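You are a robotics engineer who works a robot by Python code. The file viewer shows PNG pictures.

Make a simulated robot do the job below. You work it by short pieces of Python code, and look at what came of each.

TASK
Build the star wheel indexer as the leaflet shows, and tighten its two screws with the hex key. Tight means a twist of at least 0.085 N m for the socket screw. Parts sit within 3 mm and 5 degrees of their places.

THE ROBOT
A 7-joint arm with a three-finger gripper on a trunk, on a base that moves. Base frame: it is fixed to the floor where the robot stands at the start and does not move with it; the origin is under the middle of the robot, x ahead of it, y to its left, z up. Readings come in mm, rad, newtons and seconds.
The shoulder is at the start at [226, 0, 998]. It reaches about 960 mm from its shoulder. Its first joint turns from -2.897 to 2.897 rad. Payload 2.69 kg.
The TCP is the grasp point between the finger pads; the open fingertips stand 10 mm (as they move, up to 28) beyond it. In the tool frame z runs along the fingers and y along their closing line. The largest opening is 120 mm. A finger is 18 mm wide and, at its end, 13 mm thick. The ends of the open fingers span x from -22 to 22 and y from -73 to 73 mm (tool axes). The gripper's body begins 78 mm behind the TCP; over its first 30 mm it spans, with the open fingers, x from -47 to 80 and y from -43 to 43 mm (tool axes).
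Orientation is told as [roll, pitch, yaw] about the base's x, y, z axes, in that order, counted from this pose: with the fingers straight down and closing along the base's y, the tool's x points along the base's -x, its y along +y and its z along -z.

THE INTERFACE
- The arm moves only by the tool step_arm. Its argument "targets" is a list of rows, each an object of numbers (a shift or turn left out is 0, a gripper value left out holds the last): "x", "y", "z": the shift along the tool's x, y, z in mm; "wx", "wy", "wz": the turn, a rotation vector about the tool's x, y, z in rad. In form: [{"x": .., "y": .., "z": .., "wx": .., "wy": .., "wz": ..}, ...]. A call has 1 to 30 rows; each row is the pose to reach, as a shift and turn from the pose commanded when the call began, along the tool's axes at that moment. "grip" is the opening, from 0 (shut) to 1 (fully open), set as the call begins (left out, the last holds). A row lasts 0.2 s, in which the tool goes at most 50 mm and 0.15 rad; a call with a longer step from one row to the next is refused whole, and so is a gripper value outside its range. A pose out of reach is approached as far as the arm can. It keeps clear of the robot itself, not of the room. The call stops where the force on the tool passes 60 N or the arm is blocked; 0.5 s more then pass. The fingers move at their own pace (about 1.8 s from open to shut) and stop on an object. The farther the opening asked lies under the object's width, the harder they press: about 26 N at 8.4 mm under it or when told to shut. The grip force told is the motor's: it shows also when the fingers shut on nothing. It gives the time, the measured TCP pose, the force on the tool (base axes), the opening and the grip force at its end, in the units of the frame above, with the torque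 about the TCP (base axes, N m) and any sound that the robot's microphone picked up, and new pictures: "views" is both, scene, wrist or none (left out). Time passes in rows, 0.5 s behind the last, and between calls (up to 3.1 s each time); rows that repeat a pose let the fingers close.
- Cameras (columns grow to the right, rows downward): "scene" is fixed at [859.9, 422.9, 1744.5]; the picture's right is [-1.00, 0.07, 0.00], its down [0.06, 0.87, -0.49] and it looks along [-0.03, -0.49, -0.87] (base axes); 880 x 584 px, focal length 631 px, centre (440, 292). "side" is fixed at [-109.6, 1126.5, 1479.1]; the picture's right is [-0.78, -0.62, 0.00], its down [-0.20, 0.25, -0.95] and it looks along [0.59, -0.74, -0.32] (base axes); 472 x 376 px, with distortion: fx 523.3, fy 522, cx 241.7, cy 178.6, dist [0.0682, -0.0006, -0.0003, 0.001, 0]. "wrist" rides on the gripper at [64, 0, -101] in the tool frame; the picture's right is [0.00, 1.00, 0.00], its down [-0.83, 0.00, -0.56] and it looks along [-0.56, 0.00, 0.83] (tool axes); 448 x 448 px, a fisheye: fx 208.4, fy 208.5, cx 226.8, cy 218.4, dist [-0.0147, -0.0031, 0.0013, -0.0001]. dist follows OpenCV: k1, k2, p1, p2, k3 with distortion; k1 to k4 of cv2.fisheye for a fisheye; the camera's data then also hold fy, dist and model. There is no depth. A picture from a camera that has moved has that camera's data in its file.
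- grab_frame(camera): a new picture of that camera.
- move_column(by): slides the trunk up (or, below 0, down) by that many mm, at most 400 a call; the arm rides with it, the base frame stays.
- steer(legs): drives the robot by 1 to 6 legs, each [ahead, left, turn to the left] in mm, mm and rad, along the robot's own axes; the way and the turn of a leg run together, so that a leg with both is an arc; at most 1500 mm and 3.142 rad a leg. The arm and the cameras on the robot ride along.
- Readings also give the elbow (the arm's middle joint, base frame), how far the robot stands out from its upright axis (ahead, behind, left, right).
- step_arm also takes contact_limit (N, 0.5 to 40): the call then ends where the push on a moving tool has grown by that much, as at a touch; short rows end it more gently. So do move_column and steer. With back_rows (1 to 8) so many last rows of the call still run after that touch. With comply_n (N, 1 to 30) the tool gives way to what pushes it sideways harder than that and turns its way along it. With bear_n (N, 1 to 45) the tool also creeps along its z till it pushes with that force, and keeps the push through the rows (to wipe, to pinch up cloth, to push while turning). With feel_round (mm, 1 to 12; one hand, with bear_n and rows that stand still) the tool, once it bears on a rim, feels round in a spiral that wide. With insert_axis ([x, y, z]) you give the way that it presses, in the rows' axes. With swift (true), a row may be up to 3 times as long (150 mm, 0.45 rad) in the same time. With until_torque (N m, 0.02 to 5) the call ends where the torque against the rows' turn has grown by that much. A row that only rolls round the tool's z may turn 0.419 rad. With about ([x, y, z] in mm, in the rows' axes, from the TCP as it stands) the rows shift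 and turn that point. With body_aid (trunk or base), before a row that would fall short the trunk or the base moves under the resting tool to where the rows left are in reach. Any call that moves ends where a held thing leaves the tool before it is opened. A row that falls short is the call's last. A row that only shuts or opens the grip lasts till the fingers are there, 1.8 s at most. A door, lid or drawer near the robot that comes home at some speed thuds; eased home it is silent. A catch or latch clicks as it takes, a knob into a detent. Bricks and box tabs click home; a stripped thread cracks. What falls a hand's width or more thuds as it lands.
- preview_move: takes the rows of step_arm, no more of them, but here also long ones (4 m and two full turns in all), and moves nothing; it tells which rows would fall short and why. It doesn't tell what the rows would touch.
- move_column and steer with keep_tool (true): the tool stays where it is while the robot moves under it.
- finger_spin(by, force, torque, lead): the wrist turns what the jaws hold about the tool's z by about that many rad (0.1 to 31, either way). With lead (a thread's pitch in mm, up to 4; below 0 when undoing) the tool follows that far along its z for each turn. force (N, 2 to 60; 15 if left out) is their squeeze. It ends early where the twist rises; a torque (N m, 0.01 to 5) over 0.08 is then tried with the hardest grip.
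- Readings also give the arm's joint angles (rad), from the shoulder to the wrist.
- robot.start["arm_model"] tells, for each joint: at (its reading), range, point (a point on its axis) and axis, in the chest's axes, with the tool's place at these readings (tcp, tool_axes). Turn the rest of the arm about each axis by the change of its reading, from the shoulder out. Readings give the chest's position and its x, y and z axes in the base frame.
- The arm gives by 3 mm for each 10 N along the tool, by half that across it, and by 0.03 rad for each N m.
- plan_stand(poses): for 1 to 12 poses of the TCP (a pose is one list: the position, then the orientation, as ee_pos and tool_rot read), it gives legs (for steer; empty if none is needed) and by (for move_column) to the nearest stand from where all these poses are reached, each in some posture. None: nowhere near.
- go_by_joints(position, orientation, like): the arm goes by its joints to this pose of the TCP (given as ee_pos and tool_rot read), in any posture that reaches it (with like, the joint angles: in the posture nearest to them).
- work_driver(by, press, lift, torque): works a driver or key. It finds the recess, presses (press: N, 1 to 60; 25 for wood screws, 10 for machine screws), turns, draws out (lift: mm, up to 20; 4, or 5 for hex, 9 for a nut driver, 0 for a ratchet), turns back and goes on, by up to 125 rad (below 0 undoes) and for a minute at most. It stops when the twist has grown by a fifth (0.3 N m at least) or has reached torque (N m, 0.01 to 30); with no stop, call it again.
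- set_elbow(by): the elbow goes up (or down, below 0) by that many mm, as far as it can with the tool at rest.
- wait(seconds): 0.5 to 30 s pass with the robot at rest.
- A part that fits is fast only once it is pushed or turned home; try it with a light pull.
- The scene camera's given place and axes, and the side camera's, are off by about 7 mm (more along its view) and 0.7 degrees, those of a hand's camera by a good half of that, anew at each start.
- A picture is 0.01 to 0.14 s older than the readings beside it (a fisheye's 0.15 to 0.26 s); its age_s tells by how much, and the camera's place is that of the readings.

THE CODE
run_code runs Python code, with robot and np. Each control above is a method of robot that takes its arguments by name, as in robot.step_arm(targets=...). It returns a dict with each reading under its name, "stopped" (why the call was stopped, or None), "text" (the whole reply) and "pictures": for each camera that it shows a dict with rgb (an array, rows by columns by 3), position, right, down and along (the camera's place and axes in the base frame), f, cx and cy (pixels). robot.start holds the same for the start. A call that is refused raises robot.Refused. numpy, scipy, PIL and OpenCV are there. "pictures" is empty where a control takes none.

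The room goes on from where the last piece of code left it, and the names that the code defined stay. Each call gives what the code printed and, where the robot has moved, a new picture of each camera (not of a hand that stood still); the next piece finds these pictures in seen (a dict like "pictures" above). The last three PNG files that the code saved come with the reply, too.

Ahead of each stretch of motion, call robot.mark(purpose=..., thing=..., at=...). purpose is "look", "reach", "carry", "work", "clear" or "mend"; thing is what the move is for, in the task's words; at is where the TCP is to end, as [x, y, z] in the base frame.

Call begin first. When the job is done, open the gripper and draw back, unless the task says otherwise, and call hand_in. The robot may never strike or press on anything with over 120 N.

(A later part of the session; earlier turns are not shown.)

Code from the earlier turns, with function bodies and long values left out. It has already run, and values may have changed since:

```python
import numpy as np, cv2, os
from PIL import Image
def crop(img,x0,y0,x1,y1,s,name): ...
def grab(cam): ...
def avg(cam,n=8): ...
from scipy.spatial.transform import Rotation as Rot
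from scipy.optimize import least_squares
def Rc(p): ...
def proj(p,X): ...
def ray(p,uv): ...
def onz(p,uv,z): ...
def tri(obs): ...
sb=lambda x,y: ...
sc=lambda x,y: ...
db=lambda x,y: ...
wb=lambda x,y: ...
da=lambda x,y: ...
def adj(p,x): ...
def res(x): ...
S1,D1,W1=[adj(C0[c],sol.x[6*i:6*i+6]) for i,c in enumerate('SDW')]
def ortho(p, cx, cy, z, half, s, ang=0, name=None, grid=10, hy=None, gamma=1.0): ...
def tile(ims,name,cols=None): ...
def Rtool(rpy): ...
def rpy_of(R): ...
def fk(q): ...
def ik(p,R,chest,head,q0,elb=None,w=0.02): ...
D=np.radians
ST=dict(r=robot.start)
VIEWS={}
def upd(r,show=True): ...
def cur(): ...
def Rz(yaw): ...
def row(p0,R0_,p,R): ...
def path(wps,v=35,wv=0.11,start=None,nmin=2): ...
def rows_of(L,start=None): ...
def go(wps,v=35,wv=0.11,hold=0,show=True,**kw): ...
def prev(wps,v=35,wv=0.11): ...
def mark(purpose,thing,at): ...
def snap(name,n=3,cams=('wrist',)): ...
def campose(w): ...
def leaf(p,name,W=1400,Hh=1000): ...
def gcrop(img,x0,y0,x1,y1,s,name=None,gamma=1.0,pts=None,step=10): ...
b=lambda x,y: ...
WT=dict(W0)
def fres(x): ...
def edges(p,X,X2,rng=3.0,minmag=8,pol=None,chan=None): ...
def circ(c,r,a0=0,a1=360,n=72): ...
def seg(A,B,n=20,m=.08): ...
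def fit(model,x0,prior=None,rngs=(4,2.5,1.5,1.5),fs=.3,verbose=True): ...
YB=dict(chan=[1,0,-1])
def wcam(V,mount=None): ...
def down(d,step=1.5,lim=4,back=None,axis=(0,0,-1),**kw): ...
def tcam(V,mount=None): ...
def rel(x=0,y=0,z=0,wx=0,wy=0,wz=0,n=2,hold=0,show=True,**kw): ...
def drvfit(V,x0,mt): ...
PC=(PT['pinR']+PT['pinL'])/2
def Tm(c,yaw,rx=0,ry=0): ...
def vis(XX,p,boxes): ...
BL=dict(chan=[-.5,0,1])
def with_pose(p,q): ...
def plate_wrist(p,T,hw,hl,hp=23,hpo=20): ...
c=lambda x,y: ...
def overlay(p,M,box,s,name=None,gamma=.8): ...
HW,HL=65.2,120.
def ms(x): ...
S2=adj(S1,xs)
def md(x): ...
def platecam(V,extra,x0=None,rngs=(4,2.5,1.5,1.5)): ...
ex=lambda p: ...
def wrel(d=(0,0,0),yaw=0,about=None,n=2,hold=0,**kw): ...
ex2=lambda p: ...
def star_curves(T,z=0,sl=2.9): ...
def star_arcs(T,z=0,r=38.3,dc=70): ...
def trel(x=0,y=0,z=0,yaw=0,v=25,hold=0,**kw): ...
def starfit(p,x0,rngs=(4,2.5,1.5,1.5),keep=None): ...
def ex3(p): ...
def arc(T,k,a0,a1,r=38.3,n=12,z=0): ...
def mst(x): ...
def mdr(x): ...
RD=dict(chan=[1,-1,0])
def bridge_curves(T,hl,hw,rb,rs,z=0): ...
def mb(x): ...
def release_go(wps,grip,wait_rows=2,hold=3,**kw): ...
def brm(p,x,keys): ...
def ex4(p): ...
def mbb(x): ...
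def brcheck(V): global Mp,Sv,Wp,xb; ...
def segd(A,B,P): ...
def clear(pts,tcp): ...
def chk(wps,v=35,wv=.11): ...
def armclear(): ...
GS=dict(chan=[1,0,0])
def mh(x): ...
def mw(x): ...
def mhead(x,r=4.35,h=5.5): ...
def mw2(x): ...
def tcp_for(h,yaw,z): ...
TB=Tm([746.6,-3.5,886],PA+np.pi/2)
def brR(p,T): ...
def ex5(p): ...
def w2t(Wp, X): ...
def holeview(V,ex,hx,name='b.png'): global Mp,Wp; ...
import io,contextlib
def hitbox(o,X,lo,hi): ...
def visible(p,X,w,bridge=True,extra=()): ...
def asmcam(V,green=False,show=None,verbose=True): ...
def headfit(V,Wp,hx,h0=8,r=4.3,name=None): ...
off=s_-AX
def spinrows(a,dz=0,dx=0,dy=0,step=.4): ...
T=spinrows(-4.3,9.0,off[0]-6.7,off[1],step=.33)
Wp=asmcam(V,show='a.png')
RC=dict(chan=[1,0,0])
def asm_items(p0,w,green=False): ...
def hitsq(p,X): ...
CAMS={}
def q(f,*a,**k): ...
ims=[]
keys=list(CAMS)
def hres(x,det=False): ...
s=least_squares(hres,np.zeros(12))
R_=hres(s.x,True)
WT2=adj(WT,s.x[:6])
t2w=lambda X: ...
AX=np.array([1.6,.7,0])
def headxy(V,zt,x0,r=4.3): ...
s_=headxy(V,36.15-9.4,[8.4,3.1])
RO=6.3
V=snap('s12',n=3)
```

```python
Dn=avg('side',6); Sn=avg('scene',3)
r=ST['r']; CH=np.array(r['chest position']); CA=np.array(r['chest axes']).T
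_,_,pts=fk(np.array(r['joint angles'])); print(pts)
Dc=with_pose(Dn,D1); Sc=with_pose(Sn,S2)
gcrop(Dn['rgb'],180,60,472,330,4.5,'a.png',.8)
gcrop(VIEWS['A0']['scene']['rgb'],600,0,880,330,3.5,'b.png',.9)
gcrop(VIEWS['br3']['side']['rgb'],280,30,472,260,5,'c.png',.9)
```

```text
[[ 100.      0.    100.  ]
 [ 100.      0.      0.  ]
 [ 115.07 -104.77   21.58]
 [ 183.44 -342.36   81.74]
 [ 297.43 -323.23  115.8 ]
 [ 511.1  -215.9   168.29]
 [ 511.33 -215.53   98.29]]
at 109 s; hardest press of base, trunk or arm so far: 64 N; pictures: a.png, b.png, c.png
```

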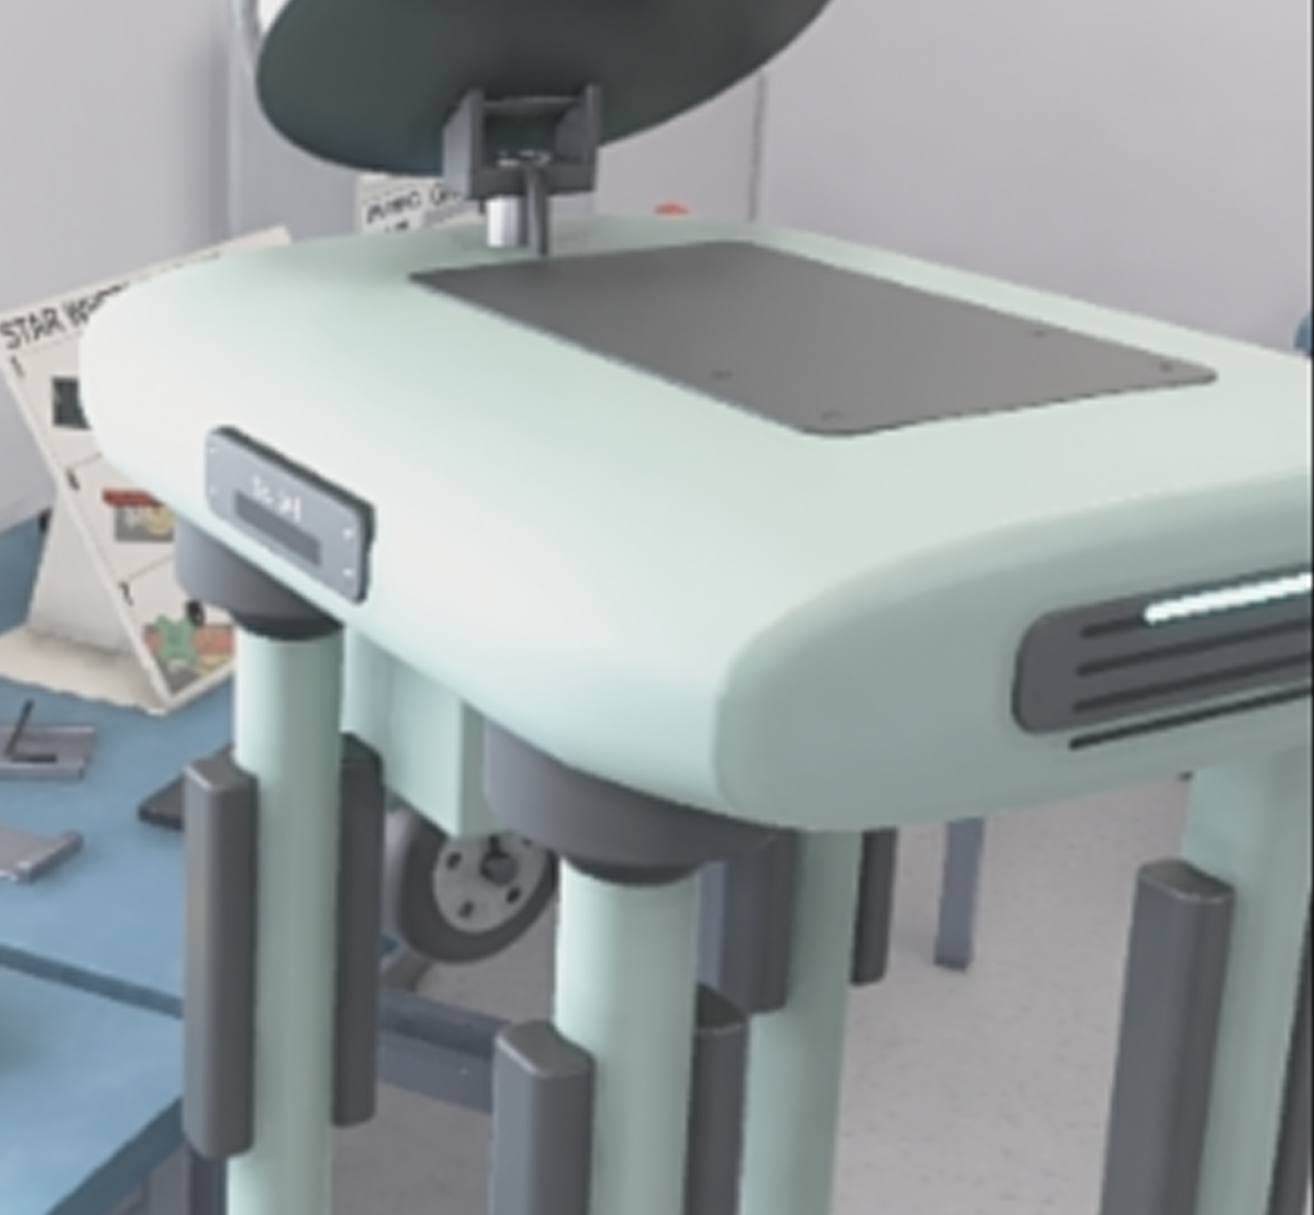

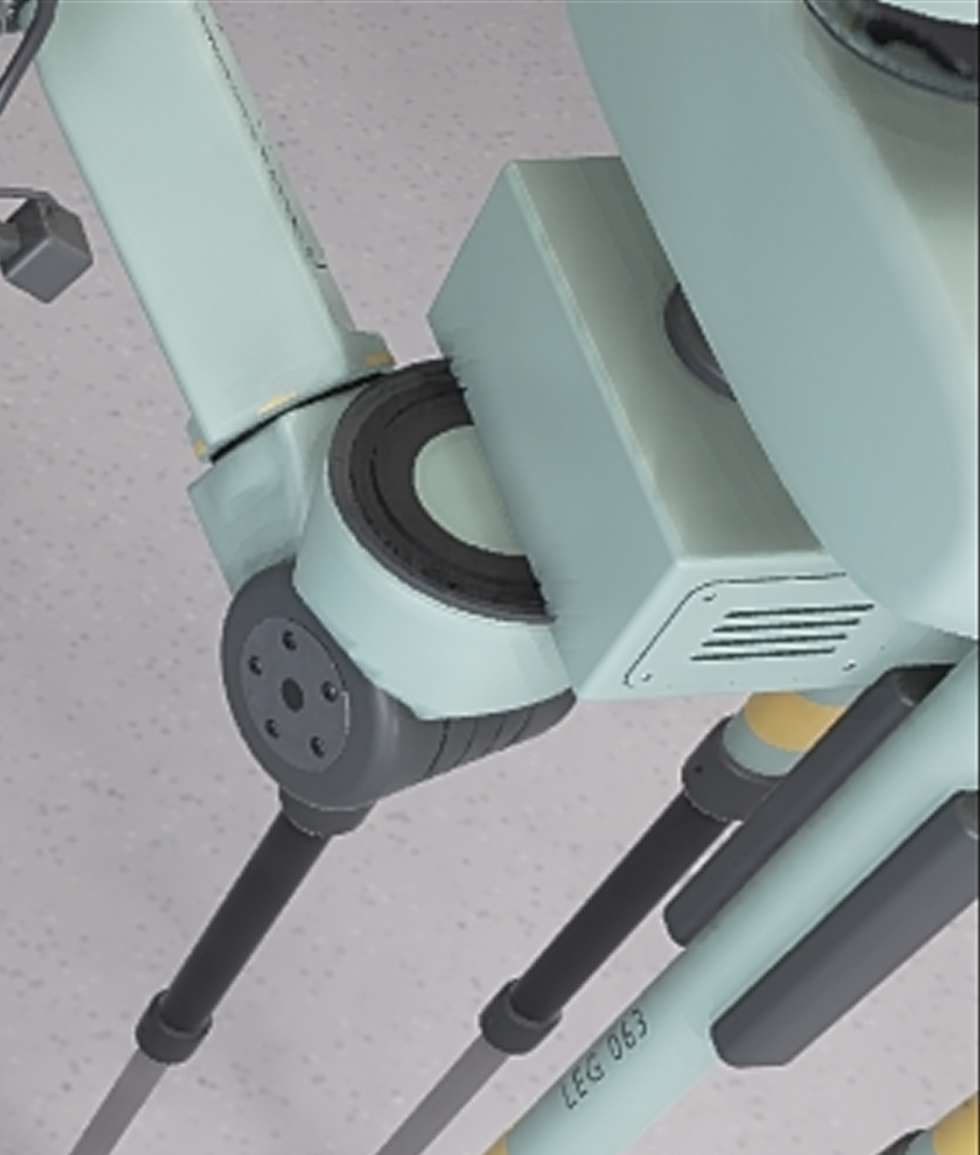

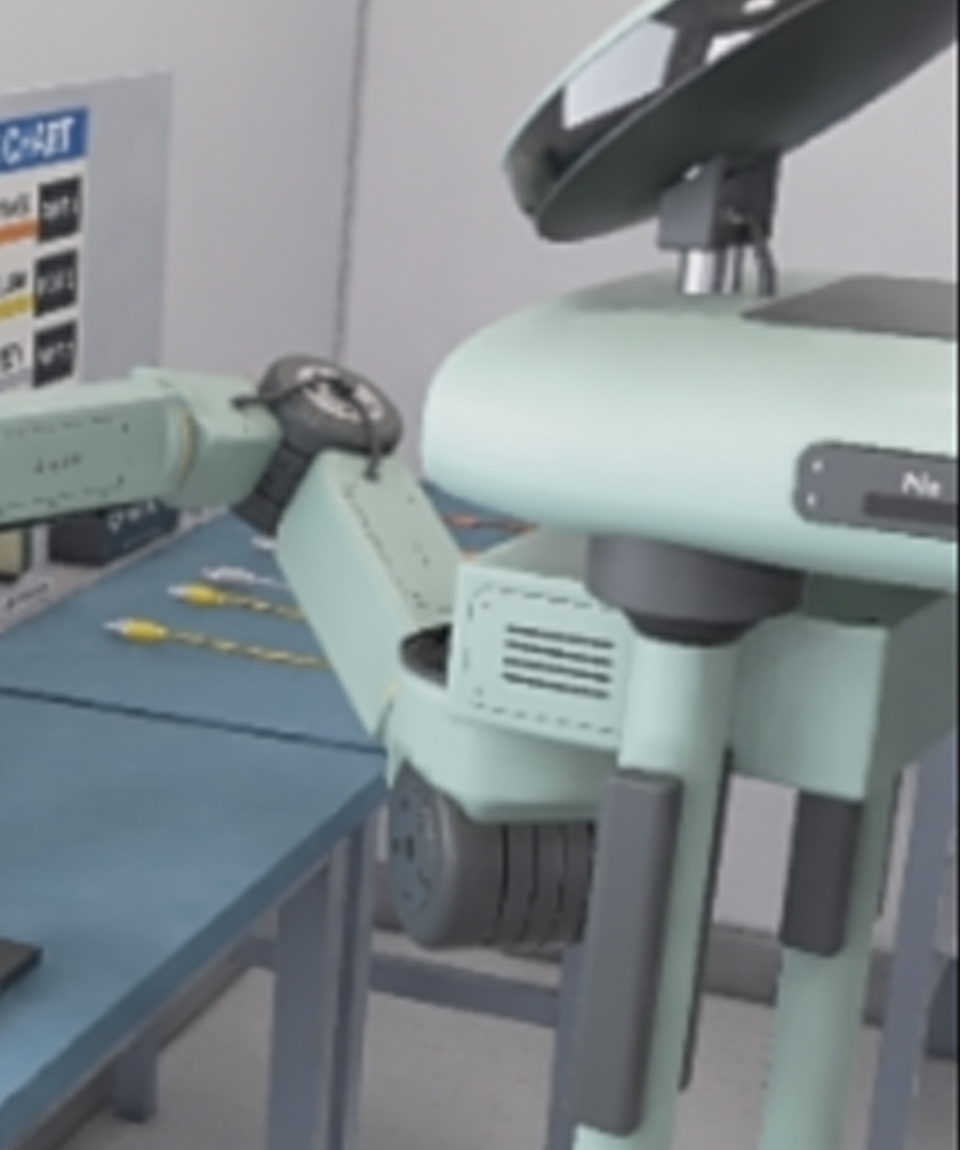

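```python
cA=np.array([309,-131.3,997.])
tl=tri([(S2,(600+680/3.5,560/3.5)),(D1,(280+460/5,30+565/5))]); bl=tri([(S2,(600+578/3.5,698/3.5)),(D1,(280+450/5,30+712/5))]); print(tl[0]-cA,tl[1],bl[0]-cA,bl[1])
print(onz(S2,(600+513/3.5,163/3.5),tl[0][2])-cA,onz(S2,(600+428/3.5,318/3.5),bl[0][2])-cA)
fx=(tl[0][0]+bl[0][0])/2-cA[0]; zb=bl[0][2]-cA[2]; hy=(bl[0][1]-onz(S2,(600+428/3.5,318/3.5),bl[0][2])[1])/2; print(fx,zb,hy)
def blockd(q_):
    _,_,pts=fk(np.array(q_)); u=(pts[2]-pts[1])/np.linalg.norm(pts[2]-pts[1]); P=pts[1]+np.linspace(90,330,50)[:,None]*u
    dd=np.maximum(np.maximum([-120,-hy,zb]-P,P-[fx,hy,zb+110]),0); return np.linalg.norm(dd,axis=1).min().round(1)
for nm,q_ in dict(contact=[2.02,1.97,-1.45,1.82,-1.15,1.58,-.59],free1=[1.96,1.83,-1.3,1.79,-1.25,1.76,-2.24],free2=[1.46,1.87,-1.31,1.85,-1.2,1.72,1.55],start=[1.22,1.97,-.76,2.03,-.77,2,-2],now=ST['r']['joint angles'],h1=[1.47,1.97,-1.45,1.82,-1.15,1.58,0],h2=[1.5,2.1,-1.5,1.82,-1.15,1.58,0]).items(): print(nm,blockd(q_))
```

```text
[ 97.26  97.17 168.33] [array([ 0., -0.]), array([-0.,  0.])] [97.07 97.33 93.3 ] [array([ 0.6, -0.8]), array([-0.4,  0.3])]
[ 94.55 -96.69 168.33] [ 98.13 -94.29  93.3 ]
97.16903748193431 93.30197245042814 95.80657684348733
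contact 43.9
free1 63.3
free2 62.7
start 62.5
now 74.4
h1 50.6
h2 33.8
at 109 s; hardest press of base, trunk or arm so far: 64 N; pictures: none, as the robot has not moved
```

```python
for b_ in[(296,420,-41)]:
    hd=D(b_[2]); ch=np.array([b_[0]+125*np.cos(hd),b_[1]+125*np.sin(hd),992.]); print(b_,ch[:2]+100*np.array([np.cos(hd),np.sin(hd)]))
    for k,v in dict(scr2=[1129,72,893,-58],postL=[731,100,920,-80],postR=[763,-107,920,-80]).items():
        for el in(1060,1120,1180):
            q_,e,pts=ik(v[:3],Rz(v[3]),ch,hd,np.array([1.,1.85,-1.3,1.8,-1.2,1.7,-1.3]),elb=el-992,w=.001); print('  ',k,round(e,1),q_,pts[3],clear(pts,v[:3]),blockd(q_))
AB=[6.7,0,30.]
r=upd(robot.step_arm(targets=[dict(wz=0.15*(i+1)) for i in range(10)],about=AB,bear_n=3,until_torque=0.1)); print(blockd(r['joint angles']))
V=snap('s13',n=3); Wp=asmcam(V); print('hole',w2t(Wp,TB([-105,0,0])),'head',headfit(V,Wp,-105,name='b.png'))
```

```text
(296, 420, -41) [465.81 272.39]
   scr2 0.0 [-0.1   1.75 -1.51  0.63 -1.51  1.76 -2.1 ] [ 774.66   96.77 1060.02] [234.  78. 113.] 119.0
   scr2 0.0 [-0.2   2.   -2.38  0.63 -0.68  1.52 -2.22] [ 771.62  127.19 1119.5 ] [275.  86. 113.] 99.9
   scr2 0.0 [-0.25  2.04 -2.57  0.63 -0.51  1.49 -2.27] [ 773.47  138.65 1127.35] [283.  88. 113.] 96.5
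   postL 0.0 [ 1.04  1.72 -1.11  2.31 -1.15  1.8  -1.11] [ 432.95  -81.38 1060.01] [490. 312. 214.] 93.5
   postL 0.0 [ 1.12  1.9  -1.18  2.31 -1.07  1.62 -1.2 ] [ 409.13  -61.17 1120.  ] [515. 312. 214.] 75.5
   postL 0.0 [ 1.2   2.09 -1.24  2.31 -0.98  1.45 -1.3 ] [ 393.64  -28.14 1179.98] [531. 312. 214.] 53.0
   postR 0.0 [ 1.09  1.73 -1.28  1.78 -1.35  1.82 -1.73] [ 415.19  -79.28 1060.01] [499. 275. 158.] 90.1
   postR 0.0 [ 1.14  1.92 -1.43  1.78 -1.2   1.63 -1.78] [ 406.02  -60.63 1119.98] [516. 275. 158.] 72.5
   postR 0.0 [ 1.15  2.12 -1.58  1.78 -1.03  1.45 -1.87] [ 410.08  -31.63 1179.95] [527. 275. 158.] 54.0
t 111.6 pos [761.1, -113.0, 922.6] rot [   0.52    0.29 -107.54] F [3.2, -1.9, 2.8] T [-0.02, -0.16, -0.06] w 8.7 gf 18.7 stop None
   q [ 1.49  1.92 -1.38  1.84 -1.19  1.64 -1.3 ] elb [404.8, -67.4, 1116.0] chest [396.3, 301.1, 989.9]
   > joints allow a turn about the tool's z of: [0.349, -1.745]
   > hardest press of base, trunk or arm so far: 64 N
   > stops so far: 2
56.8
n 155 rms px 0.21854862823587326
corr(hand axes) [-2.62 -0.51  3.35] [ 0.99  0.06 -1.5 ] sd [0.18 0.28 0.08]
hole [ 8.15  0.64 33.2 ] head 10.085190920677213
at 112 s; hardest press of base, trunk or arm so far: 64 N; pictures: scene, wrist, side, b.png
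```

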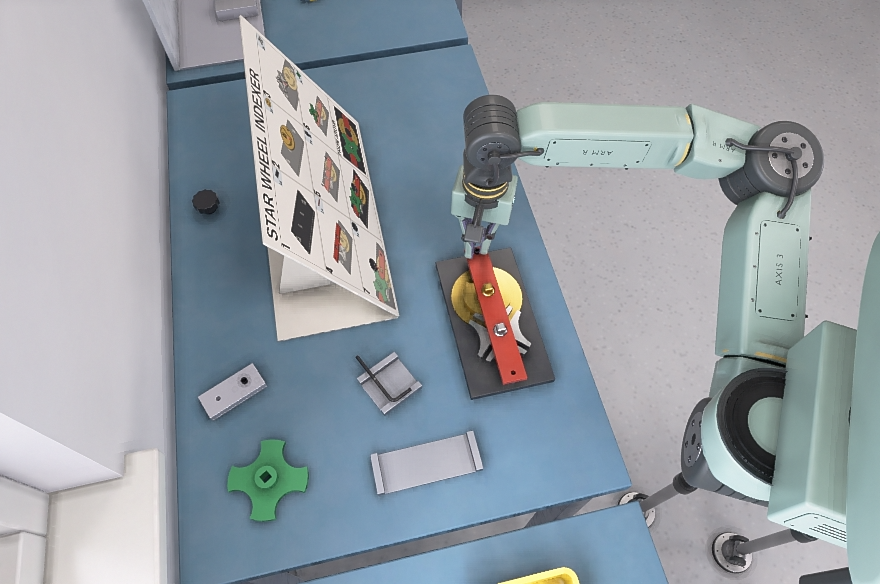

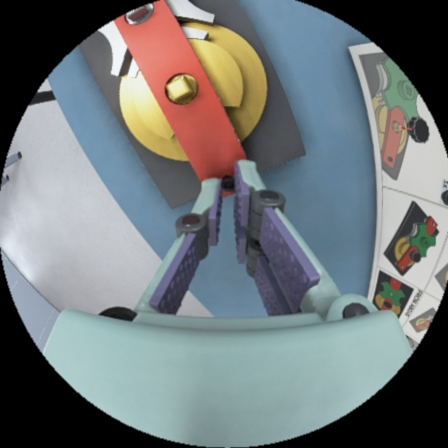

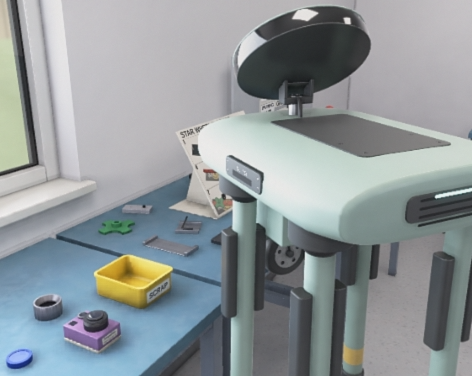

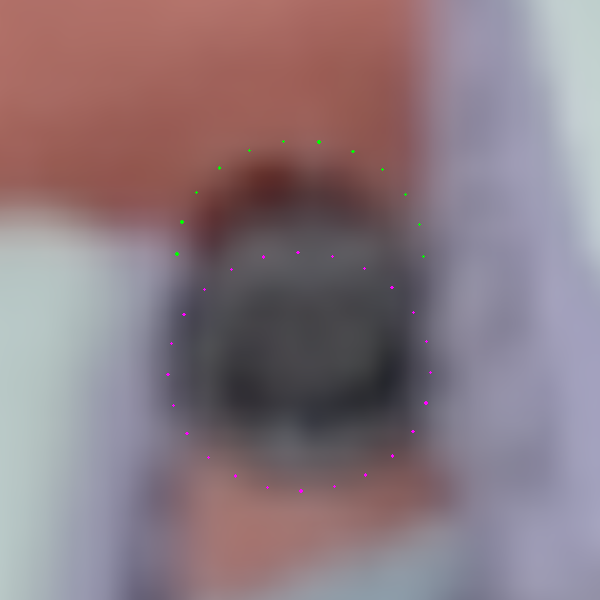

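```python
hd=D(-55); ch=np.array([290+125*np.cos(hd),430+125*np.sin(hd),990.])
for k,v in dict(postL=[731,100,920,-80],postR=[763,-107,920,-80]).items():
    for el in(1120,1220):
        q_,e,pts=ik(v[:3],Rz(v[3]),ch,hd,np.array([1.,1.85,-1.3,1.8,-1.2,1.7,-1.3]),elb=el-990,w=.001); print('  ',k,round(e,1),q_,pts[3],blockd(q_))
mark('mend','stand, so the upper arm clears the body',cur()[0]+[0,0,12])
r=rel(n=1,grip=18/120,show=False)
r=rel(z=-12,n=2)
r=upd(robot.steer(legs=[[-43,65,-0.52]],keep_tool=True)); print(r['robot x, y, heading'],blockd(r['joint angles']))
r=upd(robot.wait(seconds=.5),False)
V=snap('s14',n=4,cams=('wrist','scene')); Wp=asmcam(V,show='a.png'); h=w2t(Wp,TB([-105,0,0])); print('hole',h,'head',headfit(V,Wp,-105,name='b.png'),headxy(V,h[2]-9.3,h[:2]))
```

```text
postL 0.0 [ 0.69  1.91 -1.22  2.22 -1.1   1.62 -1.1 ] [ 426.39  -91.8  1120.  ] 93.5
   postL 0.0 [ 0.78  2.16 -1.32  2.22 -0.95  1.39 -1.24] [ 404.46  -49.44 1198.66] 70.7
   postR 0.0 [ 0.76  1.93 -1.44  1.73 -1.2   1.63 -1.7 ] [ 403.36  -91.52 1119.99] 89.0
   postR 0.0 [ 0.77  2.16 -1.64  1.73 -0.99  1.42 -1.81] [ 406.52  -55.9  1189.35] 70.9
t 113.5 pos [758.8, -112.8, 934.0] rot [   0.46    0.29 -107.2 ] F [-0.2, -0.7, 0.8] T [0.0, -0.03, 0.02] w 18.0 gf 0.0 stop None
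   q [ 1.49  1.93 -1.37  1.83 -1.17  1.66 -1.31] elb [399.6, -66.1, 1121.0] chest [396.3, 301.0, 989.9]
   > joints allow a turn about the tool's z of: [0.349, -1.745]
   > hardest press of base, trunk or arm so far: 64 N
   > stops so far: 2
t 118.2 pos [754.8, -117.2, 933.6] rot [  -0.06    0.34 -107.95] F [-0.7, 0.5, -0.1] T [-0.02, -0.04, 0.01] w 18.0 gf 0.1 stop None
   q [ 0.78  1.96 -1.45  1.71 -1.16  1.63 -1.26] elb [396.7, -87.4, 1134.2] chest [362.6, 327.5, 990.5]
   > hardest press of base, trunk or arm so far: 64 N
   > stops so far: 2
[290.5, 433.2, -0.969] 85.6
n 191 rms px 0.17218396852885573
corr(hand axes) [-2.47  0.62  4.08] [0.61 0.08 0.09] sd [0.17 0.32 0.09]
hole [14.15  5.4  43.36] head 10.12762233580594 [13.85  5.63]
at 119 s; hardest press of base, trunk or arm so far: 64 N; pictures: scene, wrist, side, a.png, b.png
```

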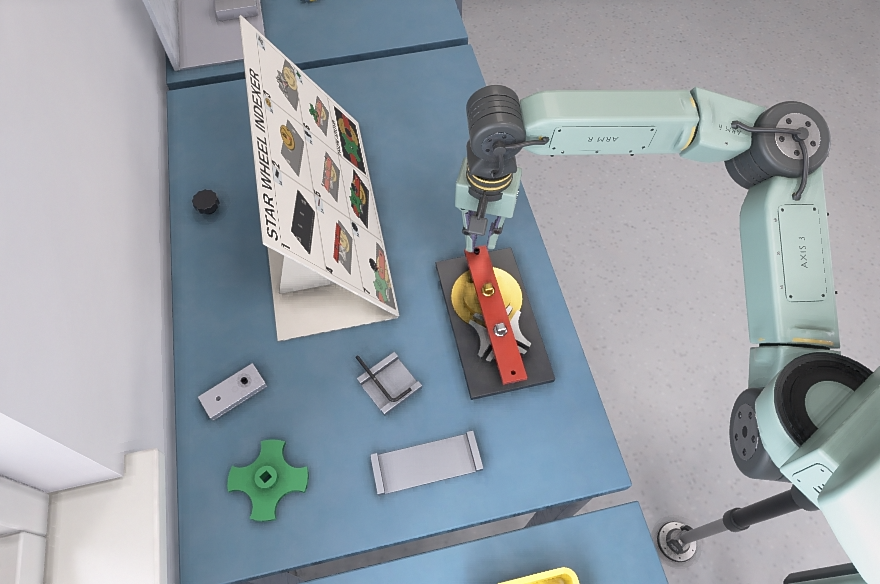

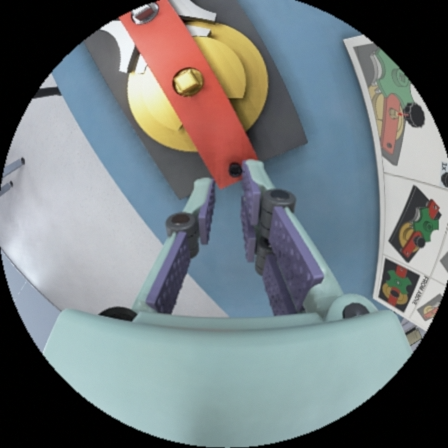

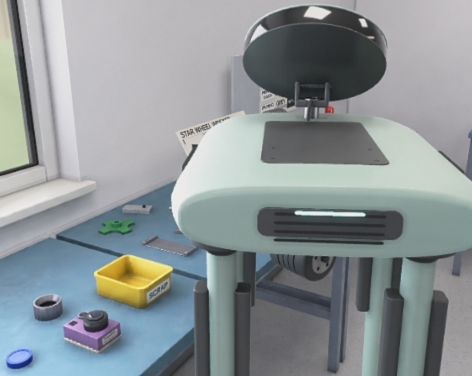

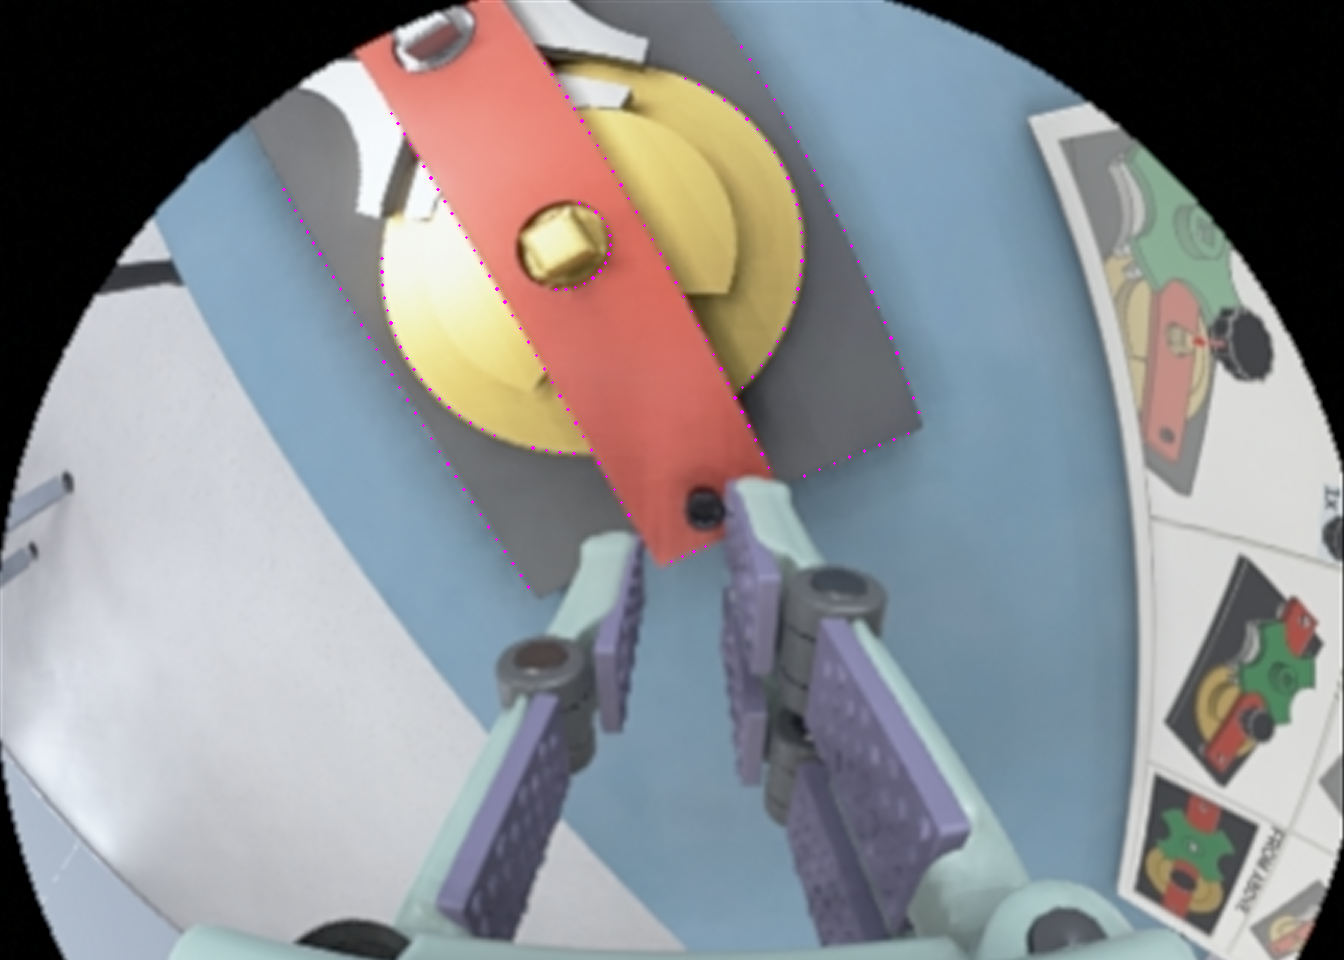

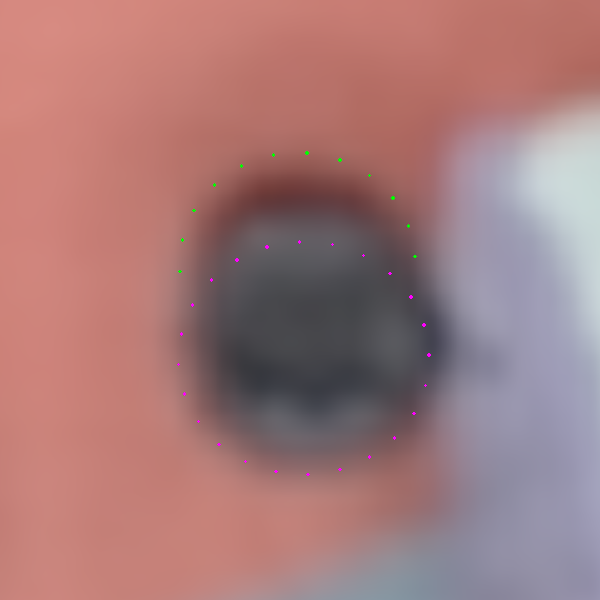

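```python
mark('work','first screw',[763,-107,921])
def findhead(V,hx,hh,verbose=True):
    Wp=asmcam(V,verbose=False); h=w2t(Wp,TB([hx,0,0])); s_=headxy(V,h[2]-hh,h[:2]); hf=headfit(V,Wp,hx,h0=hh,name='b.png')
    if verbose: print('   hole',h,'head xy',s_,'head height',round(hf,2))
    return np.r_[(s_+h[:2])/2,h[2]]
def brief(r):
    print('t',r['time_s'],'pos',r['ee_pos'],'yaw',round(np.degrees(r['tool_rot'][2]),1),'F',r['force'],'T',r['ft_torque'],'w',r['width'],'gf',r['gripper_force'],'q7',r['joint angles'][6],'blk',blockd(r['joint angles']),'|',[l for l in r['text'].split('\n') if l.startswith(('mean','joints allow','stopped','sound','heard','the upper'))])
    ST['r']=r; return r
h=findhead(V,-105,9.6); d=h-AX-[RO,0,32.6]
T=spinrows(-1.55,0,step=.3)
for i,t in enumerate(T):
    s=min(1,(i+1)/4); t['x']=float(d[0]*s); t['y']=float(d[1]*s); t['z']=float(d[2]*max(0,(i-1)/(len(T)-2)))
r=brief(robot.step_arm(targets=T+[T[-1]]*3,about=[RO,0,30.],swift=True))
V=snap('s15',n=3); h=findhead(V,-105,9.6)
def regrip(h,g,zt):
    d=h-AX-[RO,0,zt]; ex_=float(np.clip(d[0],-.8,.8))
    row_=dict(x=float(d[0]-ex_),y=float(d[1]),z=float(d[2]))
    r=brief(robot.step_arm(targets=[row_]*3,grip=g/120)); return [RO+ex_,0,30.]
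AB=regrip(h,4.5,32.6)
r=brief(robot.step_arm(targets=[dict(wz=0.15*(i+1)) for i in range(30)],about=AB,bear_n=3,until_torque=0.1))
r=brief(robot.step_arm(targets=[dict(z=-1.2),dict(z=-2.4)]+[dict(z=-2.4)]*3))
V=snap('s16',n=3); h=findhead(V,-105,9.2)
```

```text
hole [14.15  5.4  43.36] head xy [13.97  5.63] head height 10.13
t 120.8 pos [771.2, -109.6, 922.4] yaw -19.3 F [0.1, -0.4, 0.4] T [0.01, -0.01, -0.01] w 18.0 gf 0.0 q7 -2.723 blk 101.1 | ['mean force: [-0.33, 0.08, 0.1]', "joints allow a turn about the tool's z of: [5.76, -0.175]"]
   hole [ 9.62 -0.16 32.08] head xy [ 8.94 -0.3 ] head height 11.18
t 121.6 pos [768.7, -110.6, 922.1] yaw -19.3 F [1.0, 0.8, -0.5] T [0.02, 0.03, 0.01] w 9.8 gf 15.9 q7 -2.724 blk 101.0 | ['mean force: [0.55, 0.21, -0.35]', "joints allow a turn about the tool's z of: [5.76, -0.175]"]
t 128.1 pos [763.3, -100.3, 921.7] yaw 83.0 F [3.7, 0.0, 1.8] T [0.0, -0.09, 0.04] w 9.1 gf 13.6 q7 1.641 blk 69.8 | ["joints allow a turn about the tool's z of: [1.222, -4.712]"]
t 129.2 pos [763.4, -100.3, 921.9] yaw 83.0 F [3.4, -0.4, 0.3] T [0.0, -0.1, 0.02] w 9.1 gf 13.7 q7 1.681 blk 75.2 | ['mean force: [3.49, -0.28, -0.28]', "joints allow a turn about the tool's z of: [1.222, -4.712]"]
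   hole [ 9.46  1.36 32.24] head xy [10.5   0.69] head height 7.13
at 129 s; hardest press of base, trunk or arm so far: 64 N; pictures: scene, wrist, side, b.png
```

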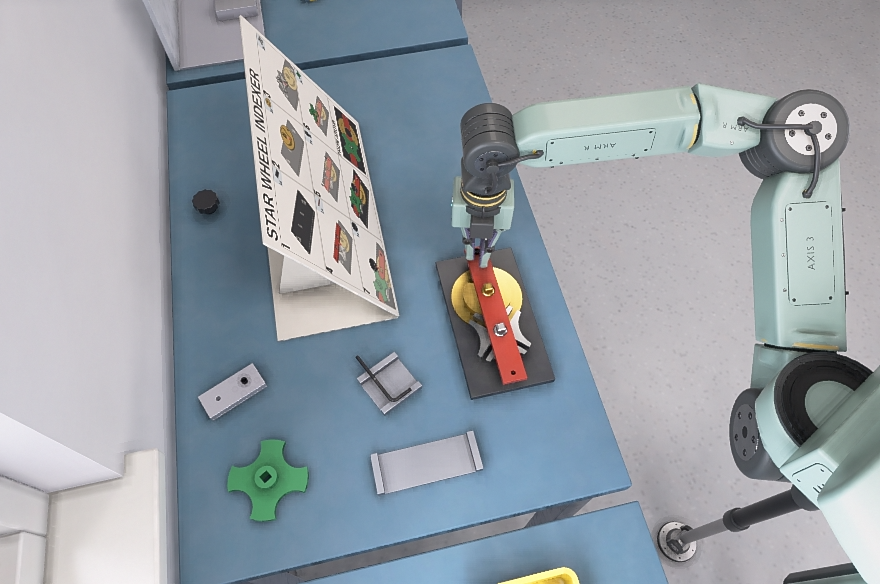

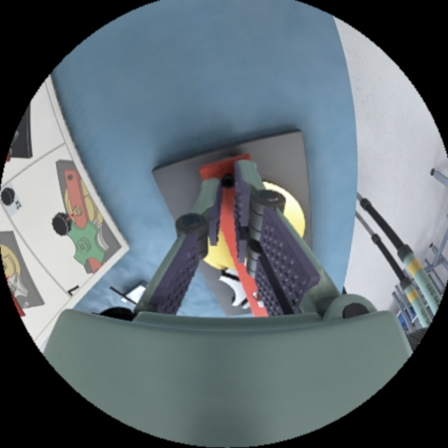

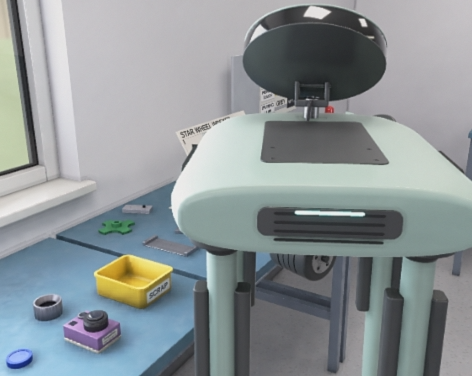

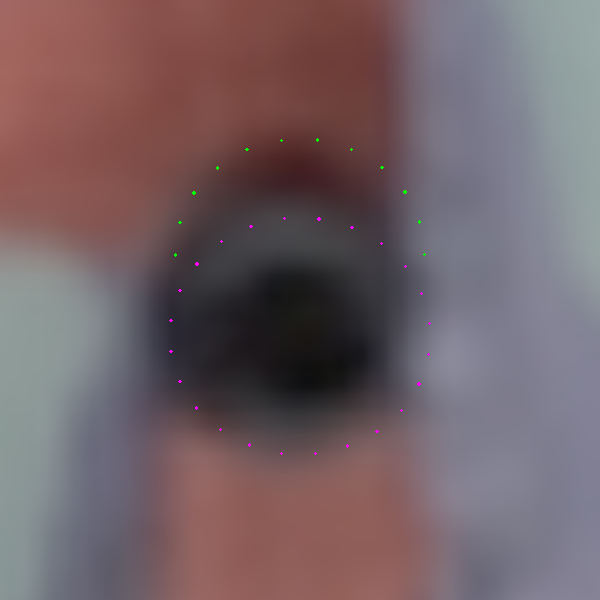

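```python
r=brief(robot.step_arm(targets=[dict(z=1.0)]*2,grip=18/120))
V=snap('s17',n=12,cams=('wrist','scene')); h=findhead(V,-105,8.5)
u,v=proj(S2,TB([-105,0,4]))[0]; print(u,v)
def sview(k,hx=-105):
    u,v=proj(S2,TB([hx,0,4]))[0]; c=TB([hx,0,0])
    return gcrop(VIEWS[k]['scene']['rgb'],u-10,v-10,u+10,v+10,22,None,.6,pts=[(proj(S2,circ(c+[0,0,z],4.25,240,300,5)[0]),col) for z,col in((5,(0,255,0)),(9,(255,255,0)))])
tile([sview(k) for k in('s9','s10','s14','s17')]+[gcrop(VIEWS[k]['wrist']['rgb'],213,160,243,200,11,None,.55) for k in('s9','s10','s14','s17')],'a.png',4)
```

```text
t 129.9 pos [764.0, -100.5, 921.5] yaw 82.8 F [0.3, 0.2, -0.2] T [0.01, -0.01, 0.03] w 17.8 gf 0.0 q7 1.695 blk 77.0 | ["joints allow a turn about the tool's z of: [1.222, -4.712]"]
   hole [ 9.26 -0.23 32.93] head xy [ 9.76 -0.79] head height 7.4
476.3707966361979 251.10509509044638
at 130 s; hardest press of base, trunk or arm so far: 64 N; pictures: scene, wrist, side, b.png, a.png
```

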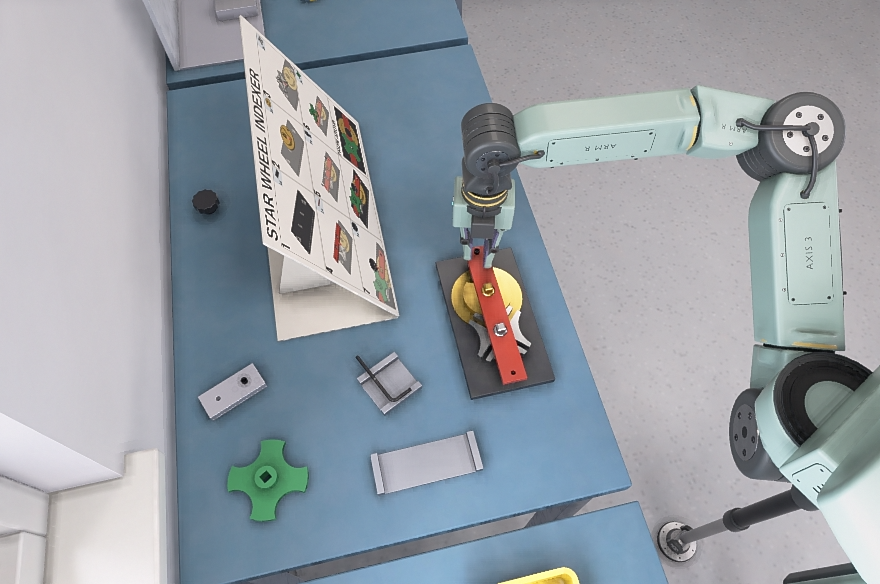

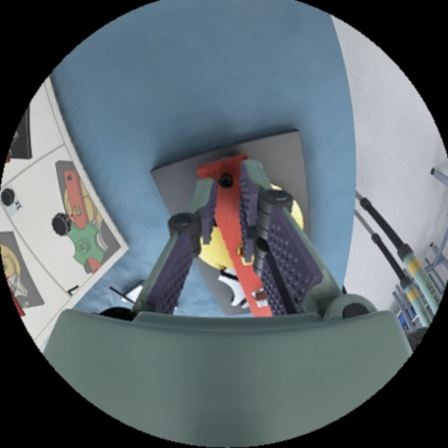

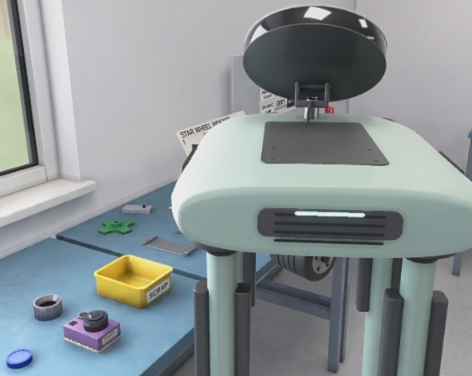

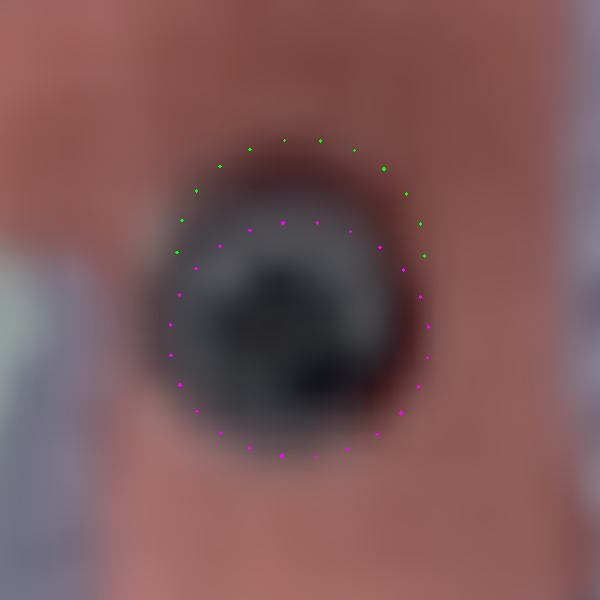

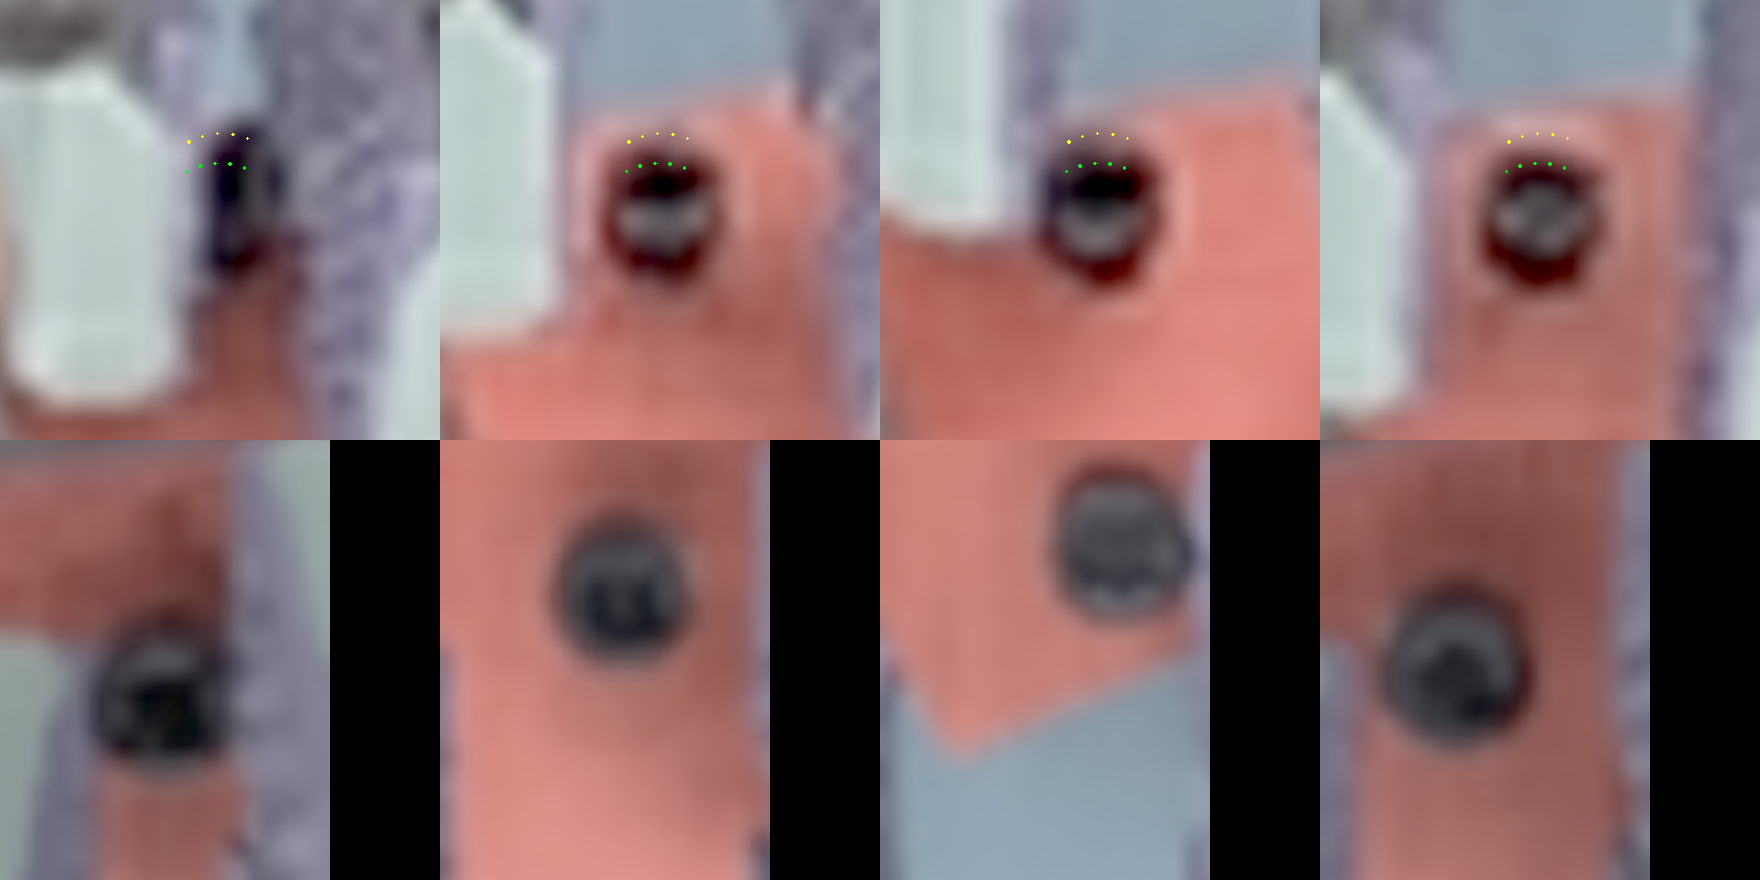

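```python
AX=np.array([2.2,.85,0]); RO=6.0
def windback(h,a,zt):
    d=h-AX-[RO,0,zt]; T=spinrows(-a,0,step=.33)
    for i,t in enumerate(T):
        s=min(1,(i+1)/3); t['x']=float(d[0]*s); t['y']=float(d[1]*s); t['z']=float(d[2]*s)
    return brief(robot.step_arm(targets=T+[T[-1]]*3,about=[RO,0,30.],swift=True))
r=windback(h,4.5,32.3)
V=snap('s18',n=3); h=findhead(V,-105,9.3)
AB=regrip(h,4.5,32.0)
r=down(4,0.5,4,axis=(0,0,1))
V=snap('s19',n=3); h2=findhead(V,-105,9.3)
```

```text
t 133.5 pos [768.7, -110.6, 921.5] yaw -19.1 F [-0.6, 0.5, 0.6] T [0.0, 0.01, 0.05] w 17.8 gf 0.1 q7 -2.723 blk 102.7 | ['mean force: [0.0, 0.19, -0.03]', "joints allow a turn about the tool's z of: [5.76, -0.175]"]
   hole [ 9.77  1.   31.01] head xy [9.29 1.04] head height 10.4
t 134.4 pos [768.6, -108.7, 922.1] yaw -19.1 F [-1.1, -0.3, 0.3] T [-0.01, -0.02, 0.0] w 9.8 gf 12.6 q7 -2.721 blk 102.6 | ['mean force: [0.15, -0.44, 0.03]', "joints allow a turn about the tool's z of: [5.76, -0.175]"]
t 136.2 pos [768.7, -108.7, 922.1] rot [  0.52   0.11 -19.19] F [-3.5, 0.4, 0.8] T [0.0, 0.09, -0.03] w 9.8 gf 17.4 stop stopped in row 6: the force on the tool changed by as much as was asked; the commanded pose now lies on the row's line, as far along as the tool got
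   q [ 0.71  1.77 -1.32  1.71 -1.32  1.79 -2.72] elb [416.5, -105.7, 1072.9] chest [363.2, 327.6, 990.0]
   > joints allow a turn about the tool's z of: [5.76, -0.175]
   > hardest press of base, trunk or arm so far: 64 N
   > stops so far: 2
   > stopped in row 6: the force on the tool changed by as much as was asked; the commanded pose now lies on the row's line, as far along as the tool got
   hole [ 8.44  0.67 31.98] head xy [7.96 0.51] head height 10.48
at 136 s; hardest press of base, trunk or arm so far: 64 N; pictures: scene, wrist, side, b.png
```

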